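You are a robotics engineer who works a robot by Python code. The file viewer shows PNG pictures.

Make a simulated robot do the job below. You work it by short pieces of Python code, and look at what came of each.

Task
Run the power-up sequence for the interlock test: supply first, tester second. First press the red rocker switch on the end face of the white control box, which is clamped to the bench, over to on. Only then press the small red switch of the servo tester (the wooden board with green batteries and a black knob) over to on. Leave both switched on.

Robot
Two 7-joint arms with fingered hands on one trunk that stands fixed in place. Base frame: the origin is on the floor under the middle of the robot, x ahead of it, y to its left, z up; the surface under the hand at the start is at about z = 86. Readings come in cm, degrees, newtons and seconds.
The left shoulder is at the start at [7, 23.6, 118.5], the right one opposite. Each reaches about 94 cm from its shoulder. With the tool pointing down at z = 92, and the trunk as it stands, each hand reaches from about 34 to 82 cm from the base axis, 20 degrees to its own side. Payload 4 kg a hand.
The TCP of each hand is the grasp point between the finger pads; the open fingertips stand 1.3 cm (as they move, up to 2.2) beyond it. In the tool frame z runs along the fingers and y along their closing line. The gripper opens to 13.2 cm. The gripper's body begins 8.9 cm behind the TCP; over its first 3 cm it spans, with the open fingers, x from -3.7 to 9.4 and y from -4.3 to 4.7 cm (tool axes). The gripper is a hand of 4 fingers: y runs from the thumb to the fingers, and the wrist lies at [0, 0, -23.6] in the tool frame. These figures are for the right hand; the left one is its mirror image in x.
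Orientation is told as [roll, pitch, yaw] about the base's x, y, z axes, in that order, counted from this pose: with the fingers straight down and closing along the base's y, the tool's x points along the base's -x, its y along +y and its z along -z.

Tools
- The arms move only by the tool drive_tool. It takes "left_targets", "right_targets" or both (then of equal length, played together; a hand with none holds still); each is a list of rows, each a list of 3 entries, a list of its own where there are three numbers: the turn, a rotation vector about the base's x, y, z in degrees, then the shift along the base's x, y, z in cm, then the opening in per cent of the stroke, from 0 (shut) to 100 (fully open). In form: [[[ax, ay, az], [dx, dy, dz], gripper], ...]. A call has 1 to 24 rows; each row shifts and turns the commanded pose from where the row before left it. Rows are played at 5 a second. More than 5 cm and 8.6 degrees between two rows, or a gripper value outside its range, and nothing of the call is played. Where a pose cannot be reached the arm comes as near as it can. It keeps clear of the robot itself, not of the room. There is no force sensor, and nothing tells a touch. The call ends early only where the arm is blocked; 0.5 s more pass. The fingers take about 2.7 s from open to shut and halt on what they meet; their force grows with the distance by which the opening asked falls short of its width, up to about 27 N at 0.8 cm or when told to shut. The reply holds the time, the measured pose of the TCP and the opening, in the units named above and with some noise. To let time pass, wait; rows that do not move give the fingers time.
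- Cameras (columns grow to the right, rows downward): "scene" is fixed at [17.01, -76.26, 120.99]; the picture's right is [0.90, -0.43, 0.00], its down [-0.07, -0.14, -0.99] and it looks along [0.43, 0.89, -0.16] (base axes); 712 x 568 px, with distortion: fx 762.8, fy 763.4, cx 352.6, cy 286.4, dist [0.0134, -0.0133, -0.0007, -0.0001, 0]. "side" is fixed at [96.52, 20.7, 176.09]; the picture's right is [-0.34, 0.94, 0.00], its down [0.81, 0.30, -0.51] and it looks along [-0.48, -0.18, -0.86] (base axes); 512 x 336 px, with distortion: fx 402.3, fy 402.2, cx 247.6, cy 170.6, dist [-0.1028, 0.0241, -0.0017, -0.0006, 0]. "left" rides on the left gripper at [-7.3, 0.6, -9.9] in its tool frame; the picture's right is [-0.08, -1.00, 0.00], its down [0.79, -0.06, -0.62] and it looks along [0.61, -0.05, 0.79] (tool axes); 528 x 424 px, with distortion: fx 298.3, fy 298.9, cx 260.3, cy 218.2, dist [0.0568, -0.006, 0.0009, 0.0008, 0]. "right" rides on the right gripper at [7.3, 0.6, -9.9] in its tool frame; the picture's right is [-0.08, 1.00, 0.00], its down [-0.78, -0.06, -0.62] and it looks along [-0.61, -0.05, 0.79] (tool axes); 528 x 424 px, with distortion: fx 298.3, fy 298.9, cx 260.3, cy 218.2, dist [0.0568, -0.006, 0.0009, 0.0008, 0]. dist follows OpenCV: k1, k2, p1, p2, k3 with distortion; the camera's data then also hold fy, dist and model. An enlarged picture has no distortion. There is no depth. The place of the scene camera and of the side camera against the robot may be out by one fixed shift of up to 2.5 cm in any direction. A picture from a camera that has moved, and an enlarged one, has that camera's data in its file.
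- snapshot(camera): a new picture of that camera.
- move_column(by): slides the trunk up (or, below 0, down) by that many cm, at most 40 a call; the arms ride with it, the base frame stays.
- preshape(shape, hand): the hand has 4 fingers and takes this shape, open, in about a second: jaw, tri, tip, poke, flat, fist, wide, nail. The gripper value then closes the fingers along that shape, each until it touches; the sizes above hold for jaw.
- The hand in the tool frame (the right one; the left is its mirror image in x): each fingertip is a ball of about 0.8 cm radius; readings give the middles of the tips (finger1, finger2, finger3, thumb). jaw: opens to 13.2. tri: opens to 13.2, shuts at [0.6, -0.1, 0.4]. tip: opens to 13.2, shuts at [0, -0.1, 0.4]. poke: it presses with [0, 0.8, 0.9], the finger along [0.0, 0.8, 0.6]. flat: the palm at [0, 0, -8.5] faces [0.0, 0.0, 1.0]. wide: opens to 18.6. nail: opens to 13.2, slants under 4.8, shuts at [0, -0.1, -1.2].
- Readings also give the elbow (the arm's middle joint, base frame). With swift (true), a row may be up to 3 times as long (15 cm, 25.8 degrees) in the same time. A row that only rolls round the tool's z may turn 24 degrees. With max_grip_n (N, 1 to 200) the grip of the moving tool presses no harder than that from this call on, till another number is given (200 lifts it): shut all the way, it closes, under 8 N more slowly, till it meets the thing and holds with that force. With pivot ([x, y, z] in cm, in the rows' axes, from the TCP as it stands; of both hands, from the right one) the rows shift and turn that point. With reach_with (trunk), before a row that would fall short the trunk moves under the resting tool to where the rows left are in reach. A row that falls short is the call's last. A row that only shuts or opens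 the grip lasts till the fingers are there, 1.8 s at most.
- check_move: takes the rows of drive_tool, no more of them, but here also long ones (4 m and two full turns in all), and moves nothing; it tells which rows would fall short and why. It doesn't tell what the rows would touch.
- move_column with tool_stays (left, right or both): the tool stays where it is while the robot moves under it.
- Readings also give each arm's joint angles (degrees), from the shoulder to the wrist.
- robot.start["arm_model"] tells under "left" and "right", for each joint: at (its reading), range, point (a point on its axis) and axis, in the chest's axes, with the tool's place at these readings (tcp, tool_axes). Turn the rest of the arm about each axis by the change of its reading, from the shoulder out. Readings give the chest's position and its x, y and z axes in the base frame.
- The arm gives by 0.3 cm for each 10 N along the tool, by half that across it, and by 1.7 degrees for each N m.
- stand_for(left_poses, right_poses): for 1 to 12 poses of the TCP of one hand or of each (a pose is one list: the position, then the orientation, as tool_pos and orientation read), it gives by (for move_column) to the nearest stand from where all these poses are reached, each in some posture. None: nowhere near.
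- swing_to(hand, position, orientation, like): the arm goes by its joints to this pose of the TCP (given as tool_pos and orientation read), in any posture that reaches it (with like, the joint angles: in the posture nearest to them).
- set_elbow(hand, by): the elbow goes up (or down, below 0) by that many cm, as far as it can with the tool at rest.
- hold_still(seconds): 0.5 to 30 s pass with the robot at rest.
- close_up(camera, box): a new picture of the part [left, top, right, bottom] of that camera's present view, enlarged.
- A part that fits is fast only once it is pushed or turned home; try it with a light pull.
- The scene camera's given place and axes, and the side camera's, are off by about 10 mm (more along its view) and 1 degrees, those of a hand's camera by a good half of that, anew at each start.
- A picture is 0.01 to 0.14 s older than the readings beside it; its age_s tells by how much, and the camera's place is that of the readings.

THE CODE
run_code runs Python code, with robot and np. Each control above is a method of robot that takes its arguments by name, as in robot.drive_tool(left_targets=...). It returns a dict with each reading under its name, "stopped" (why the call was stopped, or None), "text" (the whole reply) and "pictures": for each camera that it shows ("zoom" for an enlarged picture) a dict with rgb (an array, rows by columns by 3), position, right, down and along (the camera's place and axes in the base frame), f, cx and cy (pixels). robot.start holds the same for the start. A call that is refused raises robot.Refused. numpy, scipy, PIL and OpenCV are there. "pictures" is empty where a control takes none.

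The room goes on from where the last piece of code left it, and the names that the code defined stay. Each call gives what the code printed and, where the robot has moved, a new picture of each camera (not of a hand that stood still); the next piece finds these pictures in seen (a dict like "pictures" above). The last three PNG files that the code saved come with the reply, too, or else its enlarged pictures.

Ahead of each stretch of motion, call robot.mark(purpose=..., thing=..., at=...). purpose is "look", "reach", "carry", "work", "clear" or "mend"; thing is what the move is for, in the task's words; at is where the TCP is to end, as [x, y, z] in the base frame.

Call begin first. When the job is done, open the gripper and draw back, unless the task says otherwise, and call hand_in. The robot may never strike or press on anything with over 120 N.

Request:
begin()

```text
The code runs in /workdir/runs/start0.
time: 0.0
left_tool_pos: [59.35, 31.51, 116.17]
left_orientation: [-0.1, -0.2, 0.0]
left_width: 13.2
left_shape: jaw
left_fingertips: [[-2.3, 7.41, 0.52], [0.01, 7.45, 0.49], [2.27, 7.33, 0.46], [-0.06, -7.6, 0.37]]
left_joint angles: [143.3, 20.8, -146.3, 69.4, -83.7, 55.1, -153.6]
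left_elbow: [28.82, 34.3, 143.51]
right_tool_pos: [55.15, -20.84, 123.27]
right_orientation: [0.0, -0.1, 0.1]
right_width: 13.2
right_shape: jaw
right_fingertips: [[2.35, 7.36, 0.47], [0.04, 7.38, 0.52], [-2.23, 7.48, 0.52], [-0.08, -7.52, 0.38]]
right_joint angles: [152.7, 9.2, -146.2, 73.2, -83.8, 67.8, 34.5]
right_elbow: [25.08, -27.76, 148.01]
trunk travel left (down, up): [-66.4, 27.5]
chest position: [0.41, 0.04, 118.48]
chest axes: [[1.0, 0.0, -0.0037], [0.0, 1.0, -0.0005], [0.0037, 0.0005, 1.0]]
at 0 s; pictures: scene, right, left, side
```

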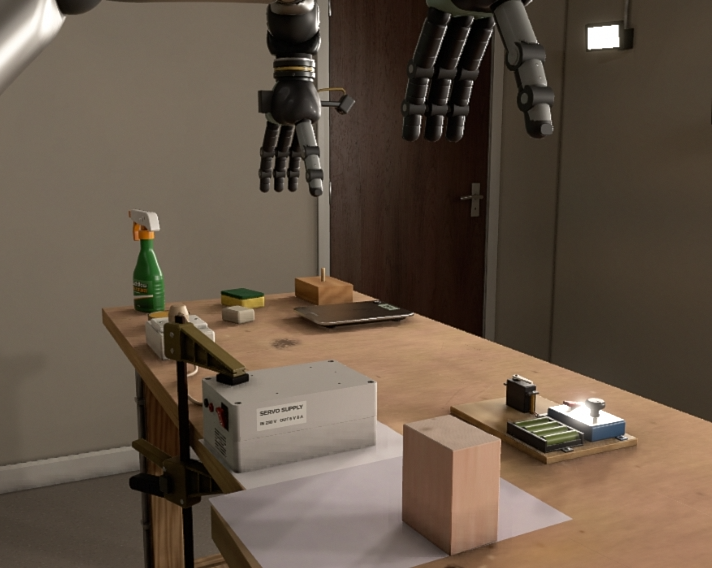

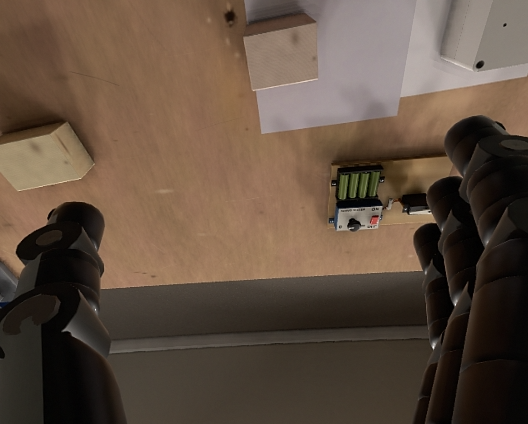

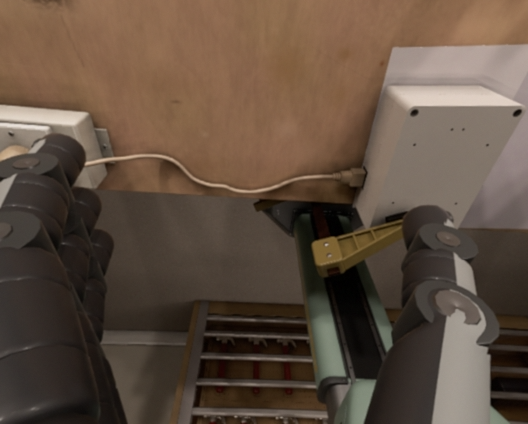

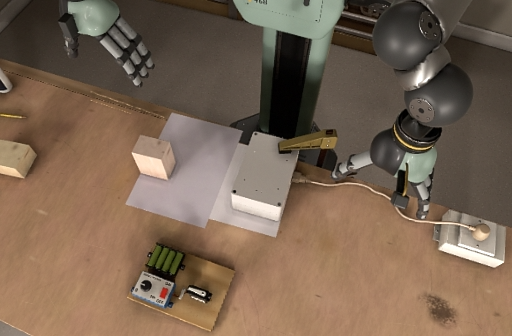

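```python
from PIL import Image
import json
def save(p,name):
    Image.fromarray(p['rgb']).save(name)
for k,p in robot.start['pictures'].items():
    print(k,{a:b for a,b in p.items() if a!='rgb'})
print(robot.start.keys())
print(robot.start['arm_model'])
r=robot.close_up(camera='scene',box=[160,330,300,480]); z1=r['pictures']['zoom']; print(r['text'])
print({a:b for a,b in z1.items() if a!='rgb'})
r=robot.close_up(camera='scene',box=[490,360,650,480]); z2=r['pictures']['zoom']
r=robot.close_up(camera='right',box=[320,155,420,245]); z3=r['pictures']['zoom']
save(z1,'a.png');save(z2,'b.png');save(z3,'c.png')
```

```text
scene {'position': array([ 17.01, -76.26, 120.99]), 'right': array([ 0.9017, -0.4324,  0.    ]), 'down': array([-0.0688, -0.1436, -0.9872]), 'along': array([ 0.4269,  0.8902, -0.1592]), 'f': 762.8, 'cx': 352.6, 'cy': 286.4, 'fy': 763.4, 'dist': array([ 0.0134, -0.0133, -0.0007, -0.0001,  0.    ]), 'model': 'radial', 'age_s': 0.121}
right {'position': array([ 47.89, -20.3 , 133.1 ]), 'right': array([ 7.70e-02,  9.97e-01, -6.00e-04]), 'down': array([ 0.7841, -0.0602,  0.6176]), 'along': array([ 0.6158, -0.0481, -0.7865]), 'f': 298.3, 'cx': 260.3, 'cy': 218.2, 'fy': 298.9, 'dist': array([ 0.0568, -0.006 ,  0.0009,  0.0008,  0.    ]), 'model': 'radial', 'age_s': 0.1}
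left {'position': array([ 66.49,  32.13, 126.11]), 'right': array([ 7.660e-02, -9.971e-01,  5.000e-04]), 'down': array([-0.7874, -0.0602,  0.6135]), 'along': array([-0.6117, -0.0474, -0.7896]), 'f': 298.3, 'cx': 260.3, 'cy': 218.2, 'fy': 298.9, 'dist': array([ 0.0568, -0.006 ,  0.0009,  0.0008,  0.    ]), 'model': 'radial', 'age_s': 0.117}
side {'position': array([ 96.52,  20.7 , 176.09]), 'right': array([-0.3448,  0.9387,  0.    ]), 'down': array([ 0.8073,  0.2965, -0.5102]), 'along': array([-0.4789, -0.1759, -0.8601]), 'f': 402.3, 'cx': 247.6, 'cy': 170.6, 'fy': 402.2, 'dist': array([-0.1028,  0.0241, -0.0017, -0.0006,  0.    ]), 'model': 'radial', 'age_s': 0.101}
dict_keys(['stopped', 'text', 'time', 'left_tool_pos', 'left_orientation', 'left_width', 'left_shape', 'left_fingertips', 'left_joint angles', 'left_elbow', 'right_tool_pos', 'right_orientation', 'right_width', 'right_shape', 'right_fingertips', 'right_joint angles', 'right_elbow', 'trunk travel left (down, up)', 'chest position', 'chest axes', 'pictures', 'arm_model'])
{'left': {'at': [143.25, 20.76, -146.29, 69.42, -83.73, 55.05, -153.62], 'range': [[-66.0, 170.0], [-23.0, 147.0], [-147.0, 147.0], [2.0, 144.0], [-84.0, 84.0], [-115.0, 115.0], [-172.0, 172.0]], 'point': [[6.56, 16.17, 0.06], [6.56, 23.5, 0.06], [12.36, 27.19, 7.89], [28.36, 34.17, 25.11], [55.22, 25.66, 26.24], [58.13, 31.43, 21.77], [58.19, 31.42, 16.27]], 'axis': [[0.0, -1.0, -0.0005], [-0.8035, -0.0003, 0.5953], [-0.5567, -0.3542, -0.7515], [0.2703, 0.7781, -0.567], [-0.2451, -0.5139, -0.8221], [-0.896, 0.444, -0.0104], [-0.0113, 0.0007, 0.9999]], 'slides': [False, False, False, False, False, False, False], 'tcp': [58.39, 31.41, -1.86], 'tool_axes': [[-0.9999, -0.0004, -0.0113], [-0.0004, 1.0, -0.0007], [0.0113, -0.0007, -0.9999]]}, 'right':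 {'at': [152.67, 9.2, -146.16, 73.2, -83.81, 67.81, 34.46], 'range': [[-66.0, 170.0], [-23.0, 147.0], [-147.0, 147.0], [2.0, 144.0], [-84.0, 84.0], [-115.0, 115.0], [-172.0, 172.0]], 'point': [[6.56, -16.28, 0.05], [6.56, -23.6, 0.04], [11.25, -25.27, 9.2], [24.64, -27.45, 29.62], [49.85, -14.98, 31.62], [53.99, -20.97, 28.68], [54.04, -20.96, 23.18]], 'axis': [[0.0, -1.0, -0.0005], [0.89, 0.0002, -0.4559], [0.45, -0.1603, 0.8785], [-0.4351, 0.8198, 0.3724], [0.2055, -0.3123, 0.9275], [0.8246, 0.5657, 0.0078], [0.0088, 0.0009, -1.0]], 'slides': [False, False, False, False, False, False, False], 'tcp': [54.2, -20.94, 5.05], 'tool_axes': [[-1.0, 0.0002, -0.0088], [0.0002, 1.0, 0.0009], [0.0088, 0.0009, -1.0]]}}
3.81 times; it has an f, cx and cy of its own
{'position': array([ 17.01, -76.26, 120.99]), 'right': array([ 0.9017, -0.4324,  0.    ]), 'down': array([-0.0688, -0.1436, -0.9872]), 'along': array([ 0.4269,  0.8902, -0.1592]), 'f': 2906.9, 'cx': 822.8, 'cy': -166.1, 'age_s': 0.121}
at 0 s; pictures: a.png, b.png, c.png
```

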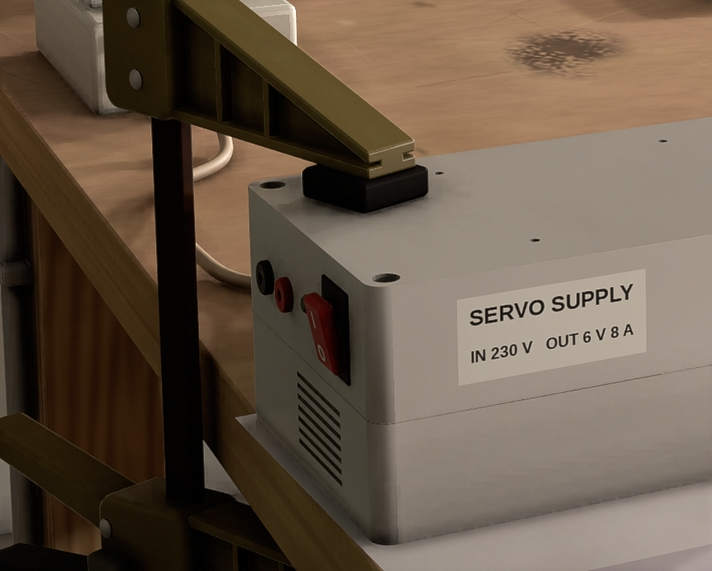

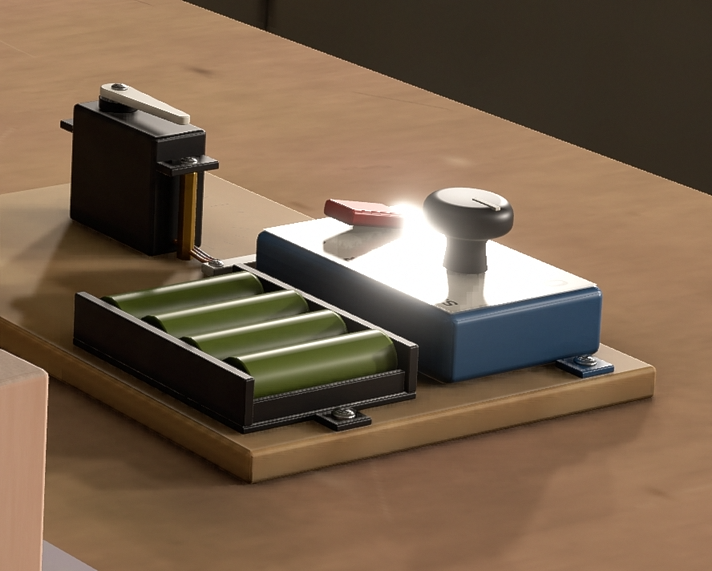

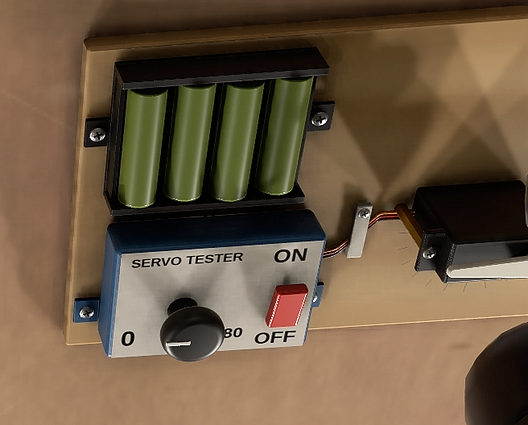

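```python
def zoom(cam,box,name=None):
    r=robot.close_up(camera=cam,box=box); z=r['pictures']['zoom']
    if name: save(z,name)
    return z
z4=zoom('side',[215,110,345,240],'a.png')
z5=zoom('side',[120,235,240,335],'b.png')
z6=zoom('scene',[190,380,250,445],'c.png')
for z in (z4,z5,z6): print(z['rgb'].shape,z['f'],z['cx'],z['cy'])
```

```text
(333, 512, 3) 1020.2 172.6 154.8
(333, 512, 3) 1276.7 476.2 -205.1
(571, 712, 3) 6711.3 1521.6 -822.9
at 0 s; pictures: a.png, b.png, c.png
```

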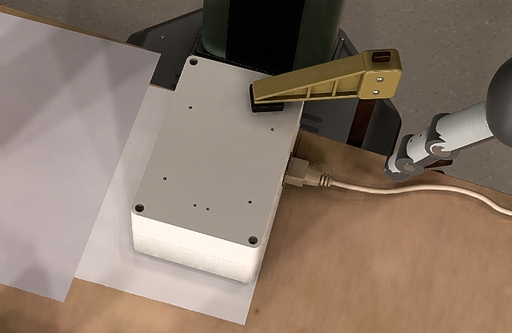

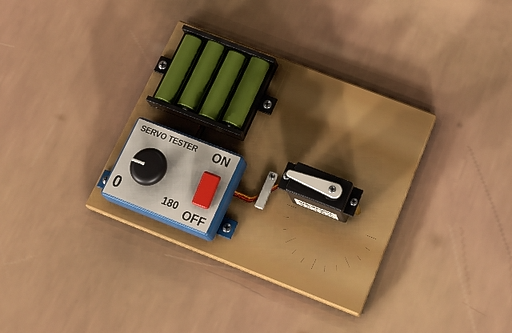

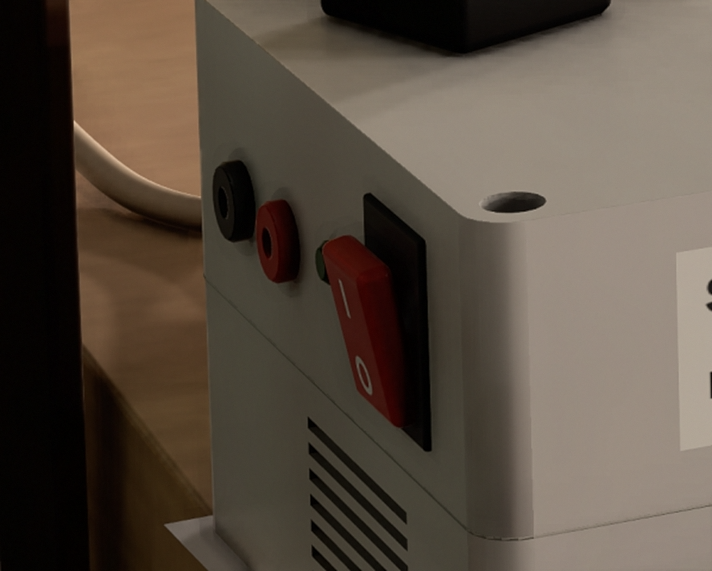

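```python
z7=zoom('left',[300,70,528,290],'a.png')
z8=zoom('right',[400,0,528,110],'b.png')
z9=zoom('scene',[545,385,615,435],'c.png')
for z in (z7,z8,z9): print(z['rgb'].shape,z['f'],z['cx'],z['cy'])
```

```text
(425, 528, 3) 583.5 10.7 285.5
(425, 528, 3) 1187.8 -514.0 837.3
(571, 712, 3) 7777.3 -1959.9 -973.2
at 0 s; pictures: a.png, b.png, c.png
```

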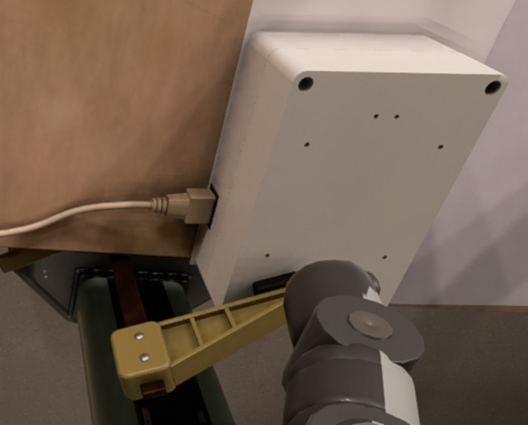

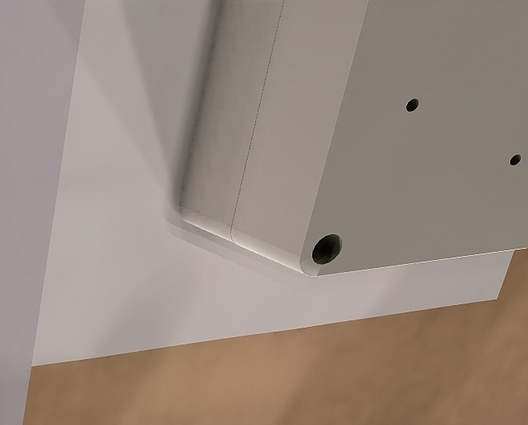

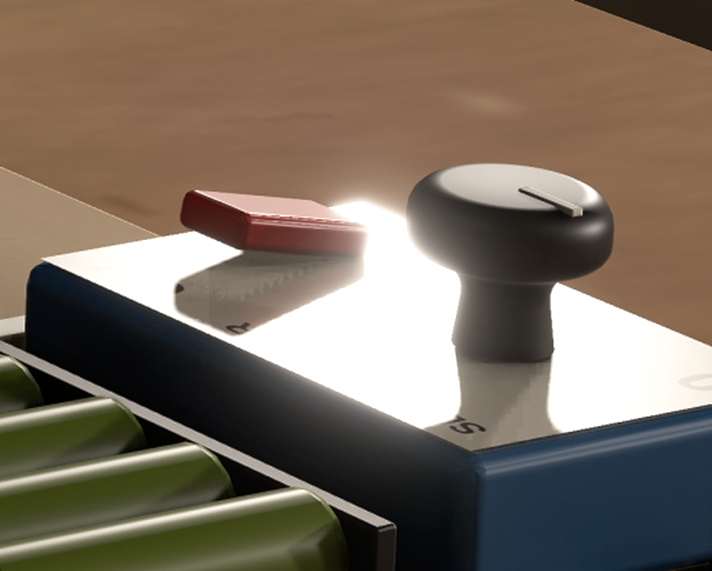

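```python
z10=zoom('scene',[280,340,400,440],'a.png')
z11=zoom('scene',[390,60,570,160],'b.png')
z12=zoom('scene',[245,130,345,210],'c.png')
for z in (z10,z11,z12): print(z['rgb'].shape,z['f'],z['cx'],z['cy'])
from scipy.spatial.transform import Rotation as Rot
R0=np.diag([-1.,1,-1])
def Rtool(o): return Rot.from_euler('xyz',o,degrees=True).as_matrix()@R0
def proj(z,P):
    d=np.array(P,float)-z['position']; x,y,w=d@z['right'],d@z['down'],d@z['along']
    x/=w;y/=w
    if 'dist' in z:
        k1,k2,p1,p2,k3=z['dist']; r2=x*x+y*y; s=1+k1*r2+k2*r2*r2
        x,y=x*s+2*p1*x*y+p2*(r2+2*x*x), y*s+p1*(r2+2*y*y)+2*p2*x*y
    return np.array([z['cx']+z['f']*x,z['cy']+z.get('fy',z['f'])*y])
S=robot.start
for h,z in (('right',z11),('left',z12)):
    for t in S[h+'_fingertips']:
        P=np.array(S[h+'_tool_pos'])+Rtool(S[h+'_orientation'])@np.array(t)
        print(h,P.round(2),proj(z,P).round(1),proj(S['pictures']['side'],P).round(1))
```

```text
(571, 712, 3) 4358.0 428.0 -305.9
(571, 712, 3) 3021.8 -148.2 982.3
(571, 712, 3) 5435.3 766.3 1113.5
right [ 52.79 -13.48 122.8 ] [ 70. 417.] [154.6  70.8]
right [ 55.1  -13.46 122.75] [154. 420.] [148.8  79.8]
right [ 57.37 -13.36 122.75] [232.5 420.9] [143.4  88.8]
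right [ 55.24 -28.36 122.89] [560.8 395.8] [79.  60.7]
left [ 61.65  38.92 115.65] [342.4 477.2] [422.6 219.1]
left [ 59.34  38.96 115.67] [245.1 478.1] [424.7 207.3]
left [ 57.08  38.84 115.69] [150.8 479.2] [425.8 195.8]
left [ 59.41  23.91 115.81] [510.9 500.5] [339.2 180.7]
at 0 s; pictures: a.png, b.png, c.png
```

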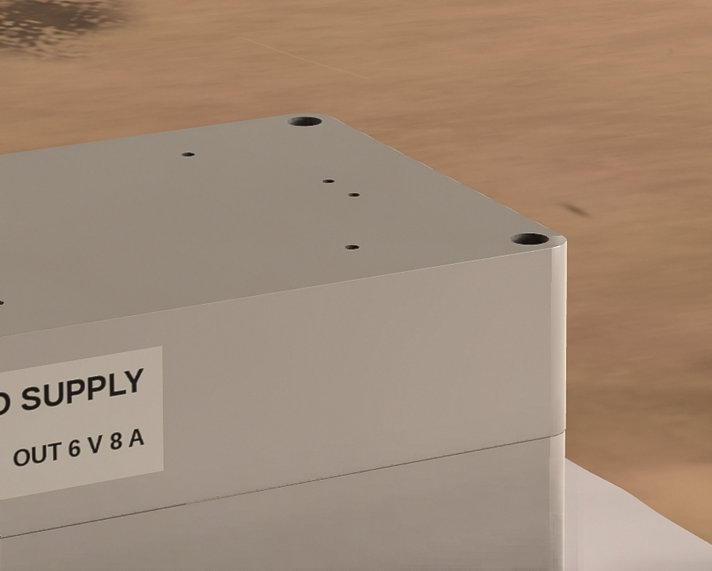

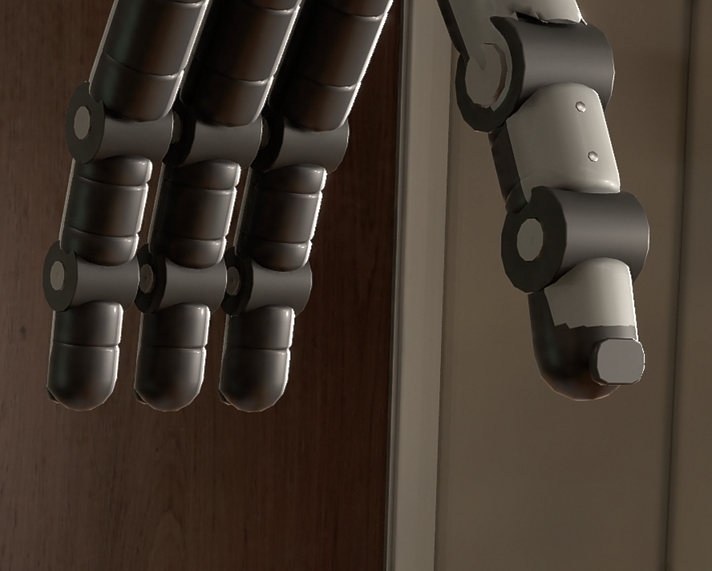

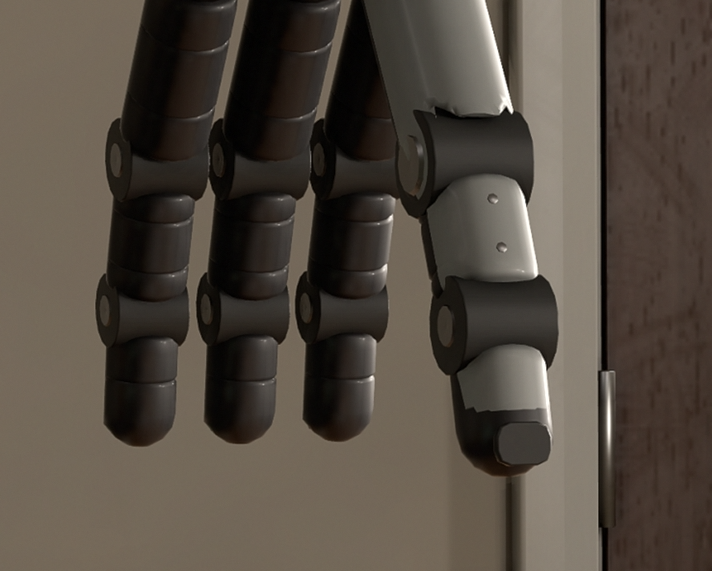

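```python
z13=zoom('side',[50,25,170,100],'a.png')
z14=zoom('side',[325,150,445,230],'b.png')
z15=zoom('side',[125,260,205,315],'c.png')
for z in (z13,z14,z15): print(z['rgb'].shape,z['f'],z['cx'],z['cy'])
for h,z in (('right',z13),('left',z14)):
    for t in S[h+'_fingertips']:
        P=np.array(S[h+'_tool_pos'])+Rtool(S[h+'_orientation'])@np.array(t)
        print(h,P.round(2),proj(z,P).round(1))
```

```text
(333, 512, 3) 1625.4 827.3 614.1
(333, 512, 3) 1626.8 -311.9 84.7
(333, 512, 3) 2309.8 739.3 -517.3
right [ 52.79 -13.48 122.8 ] [447.5 206.6]
right [ 55.1  -13.46 122.75] [424.3 243.5]
right [ 57.37 -13.36 122.75] [402.2 280.5]
right [ 55.24 -28.36 122.89] [129.8 159.8]
left [ 61.65  38.92 115.65] [411.7 285.7]
left [ 59.34  38.96 115.67] [420.3 236.9]
left [ 57.08  38.84 115.69] [424.6 189.5]
left [ 59.41  23.91 115.81] [ 60.5 125.9]
at 0 s; pictures: a.png, b.png, c.png
```

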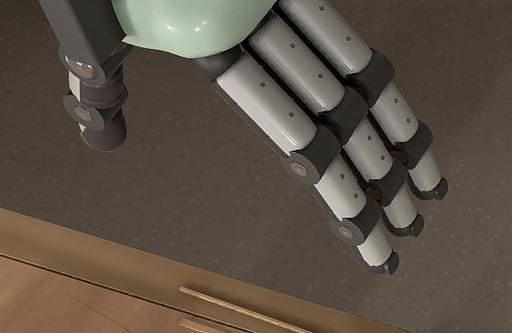

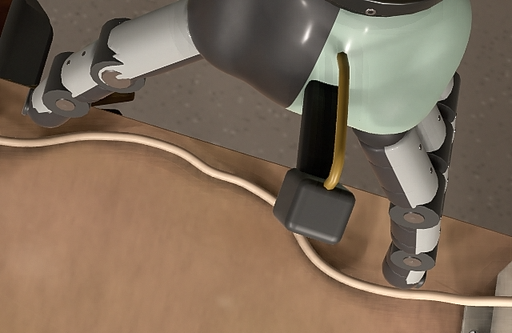

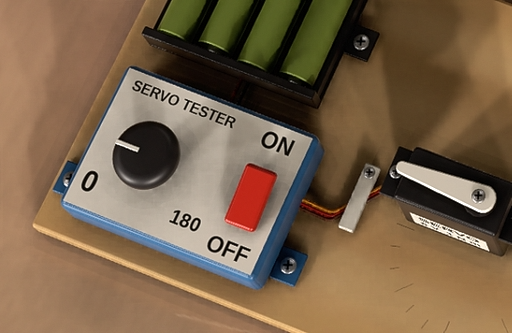

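```python
from scipy.optimize import least_squares
for z in (z1,z2,z6,z9,z10,z11,z12): z['cam']='scene'
for z in (z4,z5,z13,z14,z15): z['cam']='side'
for z in (z3,z8): z['cam']='right'
z7['cam']='left'
obs={
'FR':[(z4,139,208),(z7,493,88),(z8,327,249),(z10,530,239)],
'FL':[(z4,253,240),(z7,306,83),(z10,305,121)],
'NR':[(z4,193,62),(z1,386,277),(z6,514,202)],
'h1':[(z4,165,178),(z7,440,147),(z8,412,105),(z10,352,247)],
'h2':[(z4,195,205),(z7,397,116),(z8,515,160),(z10,354,195)],
'h3':[(z4,207,209),(z7,376,116),(z10,328,181)],
'h4':[(z4,249,202),(z7,306,144),(z10,188,154)],
'h5':[(z4,190,107),(z7,385,257),(z1,535,240)],
'h6':[(z4,272,129),(z7,267,255),(z1,439,173)],
'sA':[(z3,97,134),(z5,162,65),(z2,343,413)],
'sB':[(z3,320,119),(z15,361,42)],
'sC':[(z3,86,313),(z2,585,361)],
'sE':[(z3,363,213),(z15,369,173),(z2,215,263)],
'horn':[(z15,479,195),(z2,118,87)],
'bN':[(z3,85,40),(z5,180,21),(z2,251,451)],
'r1':[(z3,277,286),(z15,247,163),(z9,248,214)],
'r2':[(z3,307,285),(z15,277,171),(z9,190,191)],
'r3':[(z3,268,326),(z15,224,222),(z9,366,226)],
'r4':[(z3,297,325),(z15,254,231),(z9,310,200)],
'k1':[(z3,167,344),(z15,115,141),(z9,578,209)],
'k2':[(z3,190,343),(z15,139,148),(z9,523,189)],
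}
def tipW(S,h,i): return np.array(S[h+'_tool_pos'])+Rtool(S[h+'_orientation'])@np.array(S[h+'_fingertips'][i])
known=[(tipW(S,'right',0),z11,82,377),(tipW(S,'right',1),z11,169,378),(tipW(S,'right',2),z11,255,379),(tipW(S,'right',3),z11,582,356),
(tipW(S,'left',2),z12,139,411),(tipW(S,'left',1),z12,240,408),(tipW(S,'left',0),z12,338,406),(tipW(S,'left',3),z12,500,432),
(tipW(S,'right',0),z13,426,183),(tipW(S,'right',1),z13,401,220),(tipW(S,'right',2),z13,377,258),(tipW(S,'right',3),z13,105,130),
(tipW(S,'left',0),z14,403,269),(tipW(S,'left',3),z14,46,107)]
cams=['scene','side','left','right']
def corr(z,C):
    c=C[z['cam']]; M=np.array([z['right'],z['down'],z['along']]).T
    u,_,vt=np.linalg.svd(M); M=u@vt
    M2=M@Rot.from_rotvec(np.radians(c[3:])).as_matrix()
    o=dict(z); o['position']=z['position']+M@c[:3]; o['right'],o['down'],o['along']=M2.T
    return o
def ray(z,u,v):
    if 'dist' in z:
        import cv2
        K=np.array([[z['f'],0,z['cx']],[0,z['fy'],z['cy']],[0,0,1]])
        x,y=cv2.undistortPoints(np.array([[[u,v]]],float),K,np.array(z['dist'],float))[0,0]
    else: x,y=(u-z['cx'])/z['f'],(v-z['cy'])/z['f']
    d=z['along']+x*z['right']+y*z['down']; return z['position'],d/np.linalg.norm(d)
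def tri(L):
    A=np.zeros((3,3));b=np.zeros(3)
    for z,u,v in L:
        o,d=ray(z,u,v); M=np.eye(3)-np.outer(d,d); A+=M;b+=M@o
    return np.linalg.solve(A,b)
def BA(obs,known,verbose=True):
    names=list(obs)
    x0=np.concatenate([np.zeros(24)]+[tri(obs[n]) for n in names])
    def res(x):
        C={c:x[6*i:6*i+6] for i,c in enumerate(cams)}; r=[]
        for j,n in enumerate(names):
            P=x[24+3*j:27+3*j]
            for z,u,v in obs[n]:
                d=np.linalg.norm(P-z['position']); s=np.hypot(1.0,0.03*z['f']/d)
                r+=list((proj(corr(z,C),P)-[u,v])/s)
        for P,z,u,v in known:
            d=np.linalg.norm(P-z['position'])
            r+=list((proj(corr(z,C),P)-[u,v])/(0.13*z['f']/d))
        for c in cams:
            sp,sr=(1.3,0.9) if c in('scene','side') else (0.45,0.45)
            r+=list(C[c][:3]/sp)+list(C[c][3:]/sr)
        return np.array(r)
    o=least_squares(res,x0,loss='soft_l1',f_scale=2)
    C={c:o.x[6*i:6*i+6] for i,c in enumerate(cams)}
    P={n:o.x[24+3*j:27+3*j] for j,n in enumerate(names)}
    cov=np.linalg.inv(o.jac.T@o.jac); sd=np.sqrt(np.diag(cov))
    if verbose:
        print('cost',o.cost)
        for c in cams: print(c,C[c].round(2))
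        for j,n in enumerate(names): print(n,P[n].round(2),sd[24+3*j:27+3*j].round(2),[ (proj(corr(z,C),P[n])-[u,v]).round(1).tolist() for z,u,v in obs[n]])
        for Pk,z,u,v in known: print(z['cam'],(proj(corr(z,C),Pk)-[u,v]).round(1),end='; ')
    return C,P
C,P=BA(obs,known)
```

```text
cost 43.08008638102904
scene [-0.03 -0.36  2.04 -0.76 -0.   -0.21]
side [ 0.99  0.23  0.86 -0.5  -0.19  0.  ]
left [ 0.33 -0.29 -0.5   0.09  0.17  0.19]
right [-0.16 -0.13  0.37  0.14  0.15  0.17]
FR [57.93  4.07 94.03] [0.17 0.1  0.11] [[0.2, 0.0], [-0.1, -0.2], [-0.2, -0.3], [0.3, -0.3]]
FL [57.42 14.57 94.  ] [0.16 0.11 0.1 ] [[-0.3, 0.0], [0.0, -0.3], [-0.4, -0.1]]
NR [41.24  3.22 94.03] [0.17 0.15 0.14] [[0.2, -0.2], [0.3, 0.5], [-0.2, -0.6]]
h1 [54.32  5.15 94.02] [0.16 0.1  0.11] [[-0.4, 0.5], [0.1, -0.1], [0.2, -0.4], [0.3, 0.0]]
h2 [55.96  8.64 94.01] [0.16 0.1  0.11] [[-0.3, 0.3], [-0.3, 0.1], [-0.2, -0.1], [-0.0, -0.5]]
h3 [55.88  9.82 94.01] [0.16 0.11 0.11] [[0.5, -0.3], [0.1, -0.1], [0.2, 0.1]]
h4 [53.92 13.15 93.99] [0.16 0.11 0.11] [[0.7, -0.1], [0.5, -0.3], [-0.2, 0.1]]
h5 [46.31  4.69 94.03] [0.17 0.13 0.12] [[-0.3, 0.4], [-0.3, 0.7], [0.4, 0.1]]
h6 [45.93 12.72 93.99] [0.16 0.13 0.12] [[-0.1, 0.3], [0.1, -0.0], [-0.2, -0.1]]
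sA [76.59 -9.58 87.41] [0.21 0.11 0.19] [[0.0, -0.8], [0.7, 0.0], [1.0, -0.4]]
sB [76.59 -1.42 87.47] [0.2  0.1  0.19] [[-0.1, 0.0], [0.1, -0.0]]
sC [85.16 -9.37 87.36] [0.22 0.13 0.22] [[0.7, -1.5], [1.2, -0.6]]
sE [81.    0.98 87.44] [0.2  0.1  0.19] [[0.1, -0.6], [0.5, -0.2], [1.1, -0.3]]
horn [81.03  5.9  91.43] [0.18 0.1  0.18] [[0.1, -0.0], [0.1, 0.0]]
bN [ 73.02 -10.17  87.15] [0.22 0.11 0.18] [[1.1, 5.4], [-1.2, -2.4], [-1.4, 2.2]]
r1 [82.63 -2.8  89.95] [0.19 0.1  0.2 ] [[0.2, 5.4], [-0.3, -0.7], [-1.8, 2.4]]
r2 [82.57 -1.7  89.93] [0.19 0.1  0.2 ] [[-0.4, 3.0], [-2.2, 0.4], [-8.0, 1.5]]
r3 [84.72 -2.7  89.5 ] [0.2  0.11 0.21] [[0.3, -0.1], [1.8, -0.8], [2.9, 0.1]]
r4 [84.72 -1.61 89.51] [0.2  0.11 0.21] [[-0.3, -0.6], [-1.1, 0.8], [-1.5, -0.6]]
k1 [83.79 -7.19 91.24] [0.19 0.11 0.2 ] [[-1.0, -0.8], [1.2, 0.3], [0.9, -1.4]]
k2 [83.75 -6.31 91.23] [0.19 0.11 0.2 ] [[-0.5, -2.2], [-0.3, 0.9], [0.1, -1.9]]
scene [-1.7 -1.7]; scene [-2.1  0.8]; scene [-7.3  1. ]; scene [ 9.9 -1.1]; scene [ 3.8 -1.6]; scene [-1.1  0.5]; scene [0.1 1.9]; scene [9.2 1.2]; side [-0.6 -1.4]; side [ 0.6 -1.1]; side [ 1.9 -1.6]; side [-0.7  4.6]; side [-0.8 -0.6]; side [ 1.3 -0.4];
at 0 s; pictures: none, as the robot has not moved
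```

```python
def hit(z,u,v,n,p0):
    o,d=ray(corr(z,C),u,v); n=np.array(n,float); return o+d*((np.array(p0)-o)@n)/(d@n)
def T(L): return tri([(corr(z,C),u,v) for z,u,v in L])
ex=P['FR']-P['NR']; ex[2]=0; ex/=np.linalg.norm(ex); ey=np.cross([0,0,1],ex); print('yaw',np.degrees(np.arctan2(ex[1],ex[0])))
for uv in [(205,2),(330,105),(450,205)]:
    q=hit(z6,*uv,[0,0,1],[0,0,94.03]); print('edge',q.round(2),(q-P['NR'])@ex)
for uv in [(560,217),(700,197)]:
    q=hit(z6,*uv,[0,0,1],[0,0,94.03]); print('side edge',q.round(2),(q-P['NR'])@ey)
print('NL',hit(z1,272,185,[0,0,1],[0,0,94.02]))
for off in (0.6,0.7,0.8):
    F=P['NR']-ex*off
    print(off,'bezel',[hit(z6,*uv,ex,F-ex*0.15).round(2) for uv in [(364,196),(418,240),(423,451)]])
    print('  led',hit(z6,324,260,ex,F-0.1*ex).round(2),'red',hit(z6,268,243,ex,F-0.35*ex).round(2),'blk',hit(z6,224,201,ex,F-0.35*ex).round(2))
print('bar top',T([(z4,381,57),(z7,152,390)]))
print('rivets',T([(z4,379,80),(z7,144,357)]),T([(z4,377,92),(z7,139,337)]))
print('arm tip',T([(z4,254,101),(z1,414,142)]),T([(z4,253,84),(z1,367,152)]))
z16=zoom('scene',[110,290,290,540],'a.png'); z16['cam']='scene'
z17=zoom('side',[270,115,350,170],'b.png'); z17['cam']='side'
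z18=zoom('scene',[205,395,240,440],'c.png'); z18['cam']='scene'
```

```text
yaw 2.913132561669207
edge [39.93 13.14 94.03] -0.8013005136375969
edge [40.23  7.97 94.03] -0.7668076640753156
edge [40.48  3.41 94.03] -0.751286351209287
side edge [41.58  2.4  94.03] -0.8442149662428143
side edge [43.39  2.4  94.03] -0.9345406334941432
NL [40.67428687 13.57513911 94.02      ]
0.6 bezel [array([40.31,  6.74, 93.16]), array([40.42,  4.66, 93.2 ]), array([40.42,  4.68, 90.4 ])]
  led [40.27  8.61 91.72] red [39.93 10.18 91.51] blk [39.84 12.07 91.53]
0.7 bezel [array([40.23,  6.44, 93.26]), array([40.33,  4.37, 93.3 ]), array([40.33,  4.38, 90.51])]
  led [40.18  8.3  91.83] red [39.85  9.86 91.62] blk [39.76 11.74 91.64]
0.8 bezel [array([40.14,  6.13, 93.37]), array([40.25,  4.07, 93.41]), array([40.25,  4.09, 90.63])]
  led [40.1   7.98 91.94] red [39.77  9.54 91.73] blk [39.67 11.42 91.76]
bar top [ 39.22129103  20.34587395 100.46544361]
rivets [40.3688943  20.78079962 98.6183831 ] [40.61791924 20.90437639 97.01113085]
arm tip [44.51320056 10.45283725 95.73311954] [42.78409109  9.78204978 95.79914861]
at 0 s; pictures: a.png, b.png, c.png
```

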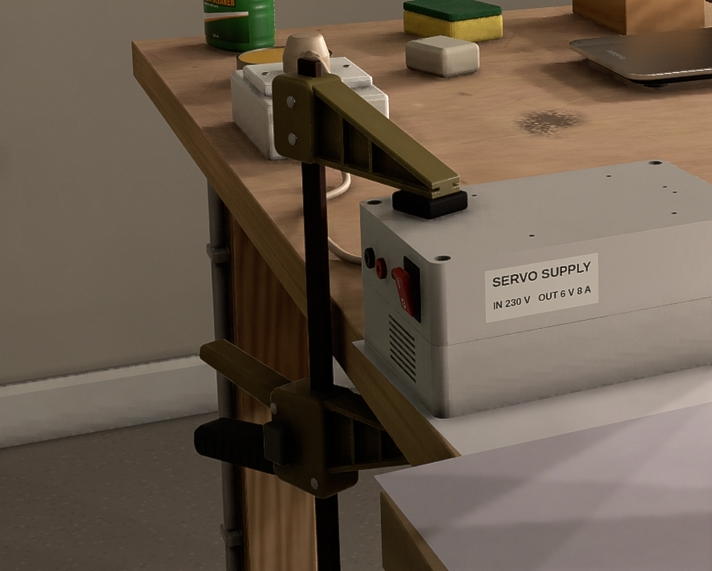

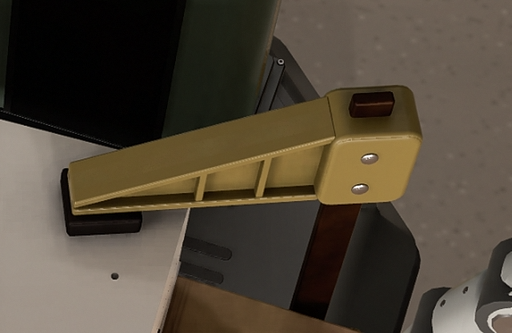

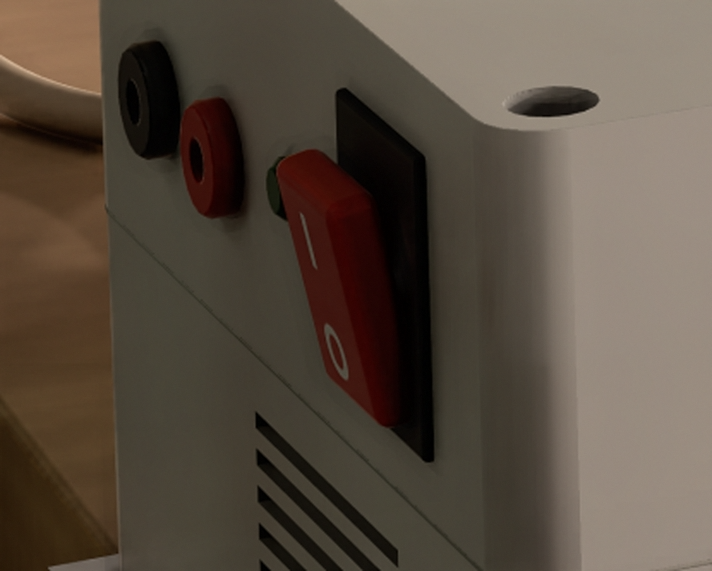

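```python
for uv in [(368,1),(335,128),(302,258)]:
    q=hit(z8,*uv,[0,0,1],P['FR']); print('z8 side',((q-P['FR'])@ey).round(2))
for uv in [(325,275),(420,263),(526,249)]:
    q=hit(z8,*uv,[0,0,1],P['FR']); print('z8 far',((q-P['FR'])@ex).round(2))
for uv in [(335,0),(400,57),(465,113)]:
    q=hit(z18,*uv,[0,0,1],P['NR']); print('z18 near',((q-P['NR'])@ex).round(2))
print(hit(z18,551,101,[0,0,1],P['NR']))
F=P['NR']-ex*0.72
bz=[hit(z18,*uv,ex,F-ex*0.12) for uv in [(337,90),(412,153),(422,460)]]
print(np.round(bz,2))
mid=(bz[0]+bz[1])/2
for w in (0.6,0.7,0.8):
    L=[hit(z18,*uv,ey,mid+w*ey) for uv in [(277,165),(328,376)]]
    Rr=[hit(z18,*uv,ey,mid-w*ey) for uv in [(330,207),(382,424),(370,195)]]
    print(w,np.round(L,2).tolist(),np.round(Rr,2).tolist())
print('I',hit(z18,308,241,ey,mid).round(2),'O',hit(z18,336,352,ey,mid).round(2))
# wood block, table
print('block',[T(L).round(1) for L in ([(dict(S['pictures']['scene'],cam='scene'),452,450),(dict(S['pictures']['right'],cam='right'),243,36)],[(dict(S['pictures']['scene'],cam='scene'),501,440),(dict(S['pictures']['right'],cam='right'),252,91)],[(dict(S['pictures']['scene'],cam='scene'),403,424),(dict(S['pictures']['right'],cam='right'),316,23)])])
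sd0=dict(S['pictures']['side'],cam='side')
print([hit(sd0,*uv,[0,0,1],[0,0,96]).round(1) for uv in [(140,136),(169,142),(162,162),(132,154)]])
print('table edge',[hit(sd0,*uv,[0,0,1],[0,0,86.1]).round(1) for uv in [(30,80),(160,120),(330,172),(420,200)]])
```

```text
z8 side -0.75
z8 side -0.72
z8 side -0.66
z8 far 0.76
z8 far 0.77
z8 far 0.78
z18 near -0.75
z18 near -0.77
z18 near -0.78
[41.21839097  3.21059467 94.02665774]
[[40.23  6.45 93.28]
 [40.34  4.46 93.3 ]
 [40.34  4.41 90.51]]
0.6 [[39.56, 6.02, 92.82], [39.97, 6.04, 90.79]] [[39.69, 4.83, 92.79], [40.11, 4.85, 90.73], [40.06, 4.85, 92.84]]
0.7 [[39.58, 6.12, 92.78], [40.0, 6.15, 90.75]] [[39.67, 4.73, 92.82], [40.08, 4.75, 90.77], [40.03, 4.75, 92.87]]
0.8 [[39.61, 6.23, 92.74], [40.02, 6.25, 90.72]] [[39.64, 4.63, 92.86], [40.06, 4.65, 90.8], [40.0, 4.64, 92.91]]
I [39.65  5.43 92.29] O [39.88  5.44 91.23]
block [array([ 52.3, -22.5,  96.1]), array([ 57.8, -22. ,  96. ]), array([ 51.8, -14.9,  96. ])]
[array([ 52.7, -22.4,  96. ]), array([ 51.9, -15. ,  96. ]), array([ 57.5, -14.1,  96. ]), array([ 58. , -21.7,  96. ])]
table edge [array([ 40.3, -70.5,  86.1]), array([ 40.6, -25.2,  86.1]), array([40.5, 23.4, 86.1]), array([40.6, 46.8, 86.1])]
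at 0 s; pictures: none, as the robot has not moved
```

```python
robot.mark(purpose='reach',thing='red rocker switch of the white control box',at=[37.5,5.3,93])
r=robot.preshape(shape='poke',hand='right'); print(r['text']); S1=r
za=zoom('scene',[370,0,590,170],'a.png'); za['cam']='scene'
zb=zoom('side',[40,0,170,100],'b.png'); zb['cam']='side'
```

```text
time: 1.6
left_tool_pos: [59.37, 31.52, 116.19]
left_orientation: [-0.1, -0.2, 0.0]
left_width: 13.2
left_shape: jaw
left_fingertips: [[-2.3, 7.41, 0.52], [0.01, 7.45, 0.49], [2.27, 7.33, 0.46], [-0.06, -7.6, 0.37]]
left_joint angles: [143.2, 20.6, -146.5, 69.2, -83.8, 55.3, -153.9]
left_elbow: [28.82, 34.3, 143.51]
right_tool_pos: [55.17, -20.84, 123.23]
right_orientation: [0.0, 0.0, 0.1]
right_width: 0.0
right_shape: poke
right_fingertips: [[2.31, 0.97, -3.11], [-0.03, 1.09, -2.91], [-2.35, 0.99, -3.14], [0.01, 0.49, 0.32]]
right_joint angles: [152.6, 9.1, -146.3, 73.1, -83.8, 67.9, 34.4]
right_elbow: [25.2, -27.42, 148.01]
trunk travel left (down, up): [-66.4, 27.5]
chest position: [0.41, 0.04, 118.48]
chest axes: [[1.0, 0.0, -0.0037], [0.0, 1.0, -0.0004], [0.0037, 0.0004, 1.0]]
at 2 s; pictures: scene, right, side, a.png, b.png
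```

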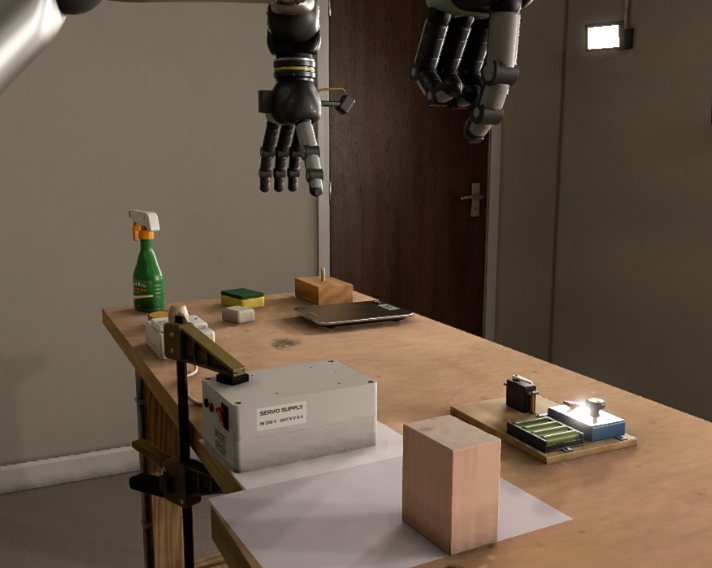

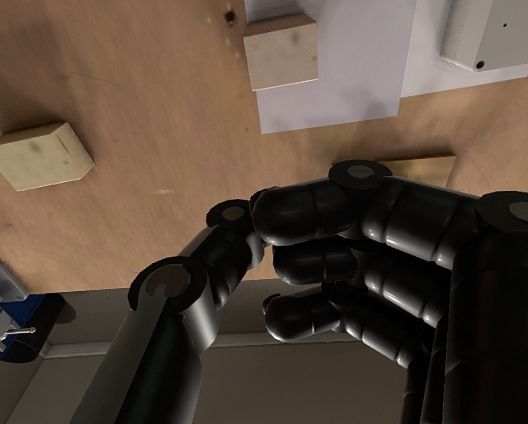

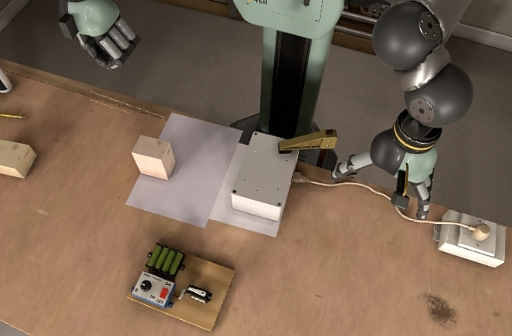

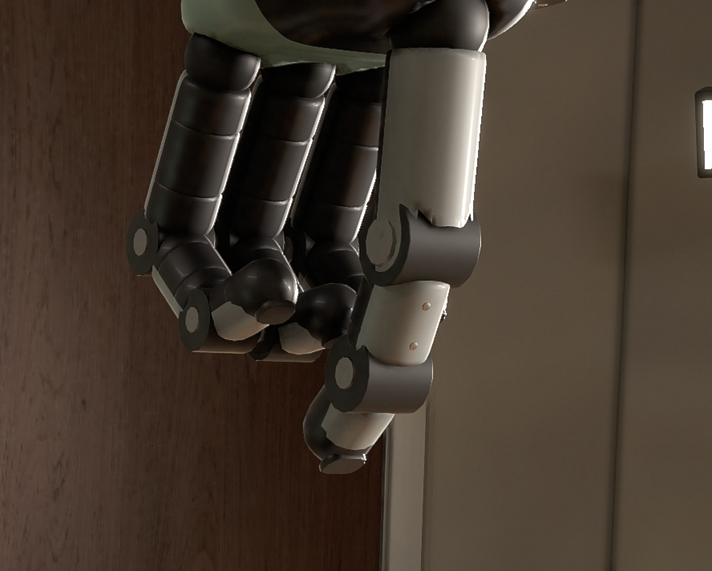

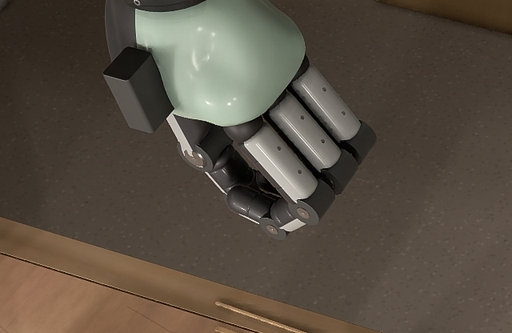

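```python
rp=dict(seen['right'],cam='right')
def totool(S,h,Pw): return Rtool(S[h+'_orientation']).T@(Pw-np.array(S[h+'_tool_pos']))
for n,a,b in [('thPIP',(380,243),(160,283)),('thDIP',(344,373),(232,213)),('f1PIP',(140,243),(524,210)),('f1DIP',(193,319),(358,172))]:
    print(n,totool(S1,'right',T([(za,*a),(rp,*b)])).round(2))
print('tip proj',proj(corr(za,C),tipW(S1,'right',3)),proj(corr(rp,C),tipW(S1,'right',3)))
zc=zoom('scene',[455,100,515,150],'a.png'); zc['cam']='scene'
print(proj(corr(zc,C),tipW(S1,'right',3)),zc['f']/np.linalg.norm(tipW(S1,'right',3)-corr(zc,C)['position']))
zd=zoom('right',[170,170,310,290],'b.png'); zd['cam']='right'
print(proj(corr(zd,C),tipW(S1,'right',3)))
AM=robot.start['arm_model']
def FK(h,q,chest=np.array([0.41,0.04,118.48]),axes=np.array(S['chest axes'])):
    m=AM[h]; R=np.eye(3); t=np.zeros(3); pts=[]
    for i in range(7):
        a=np.array(m['axis'][i]); a/=np.linalg.norm(a); p=np.array(m['point'][i])
        pts.append(R@p+t)
        Ri=Rot.from_rotvec(a*np.radians(q[i]-m['at'][i])).as_matrix()
        t=R@(p-Ri@p)+t; R=R@Ri
    A=axes.T
    return chest+A@(R@np.array(m['tcp'])+t), A@R@np.array(m['tool_axes']).T, [chest+A@p for p in pts]
print(FK('right',S1['right_joint angles'])[:2])
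print('batt top',T([(z3,328,66),(z5,277,62),(z2,75,293)]).round(2), 'tester top',hit(z9,470,450,[0,0,1],[0,0,89.3]).round(2), T([(z9,470,450),(z15,132,72),(z3,121,254)]).round(2))
```

```text
thPIP [ 1.2  -2.66 -4.13]
thDIP [ 1.02 -1.02 -1.08]
f1PIP [ 3.26  5.27 -4.63]
f1DIP [ 3.15  2.7  -2.52]
tip proj [344.2111287  430.08946571] [275.97744028 207.50700081]
[256.81606286 343.04943304] 132.9431304255382
[391.3970921  132.91307608]
(array([ 54.6609931 , -20.91679844, 123.30312267]), array([[-1.00003675e+00,  9.79026129e-04,  4.08924034e-03],
       [ 9.68554711e-04,  1.00000006e+00, -1.79312159e-04],
       [-4.08959141e-03, -1.77072060e-04, -1.00003772e+00]]))
batt top [73.82 -1.82 88.47] tester top [80.59 -8.98 89.3 ] [80.97 -8.63 89.11]
at 2 s; pictures: a.png, b.png
```

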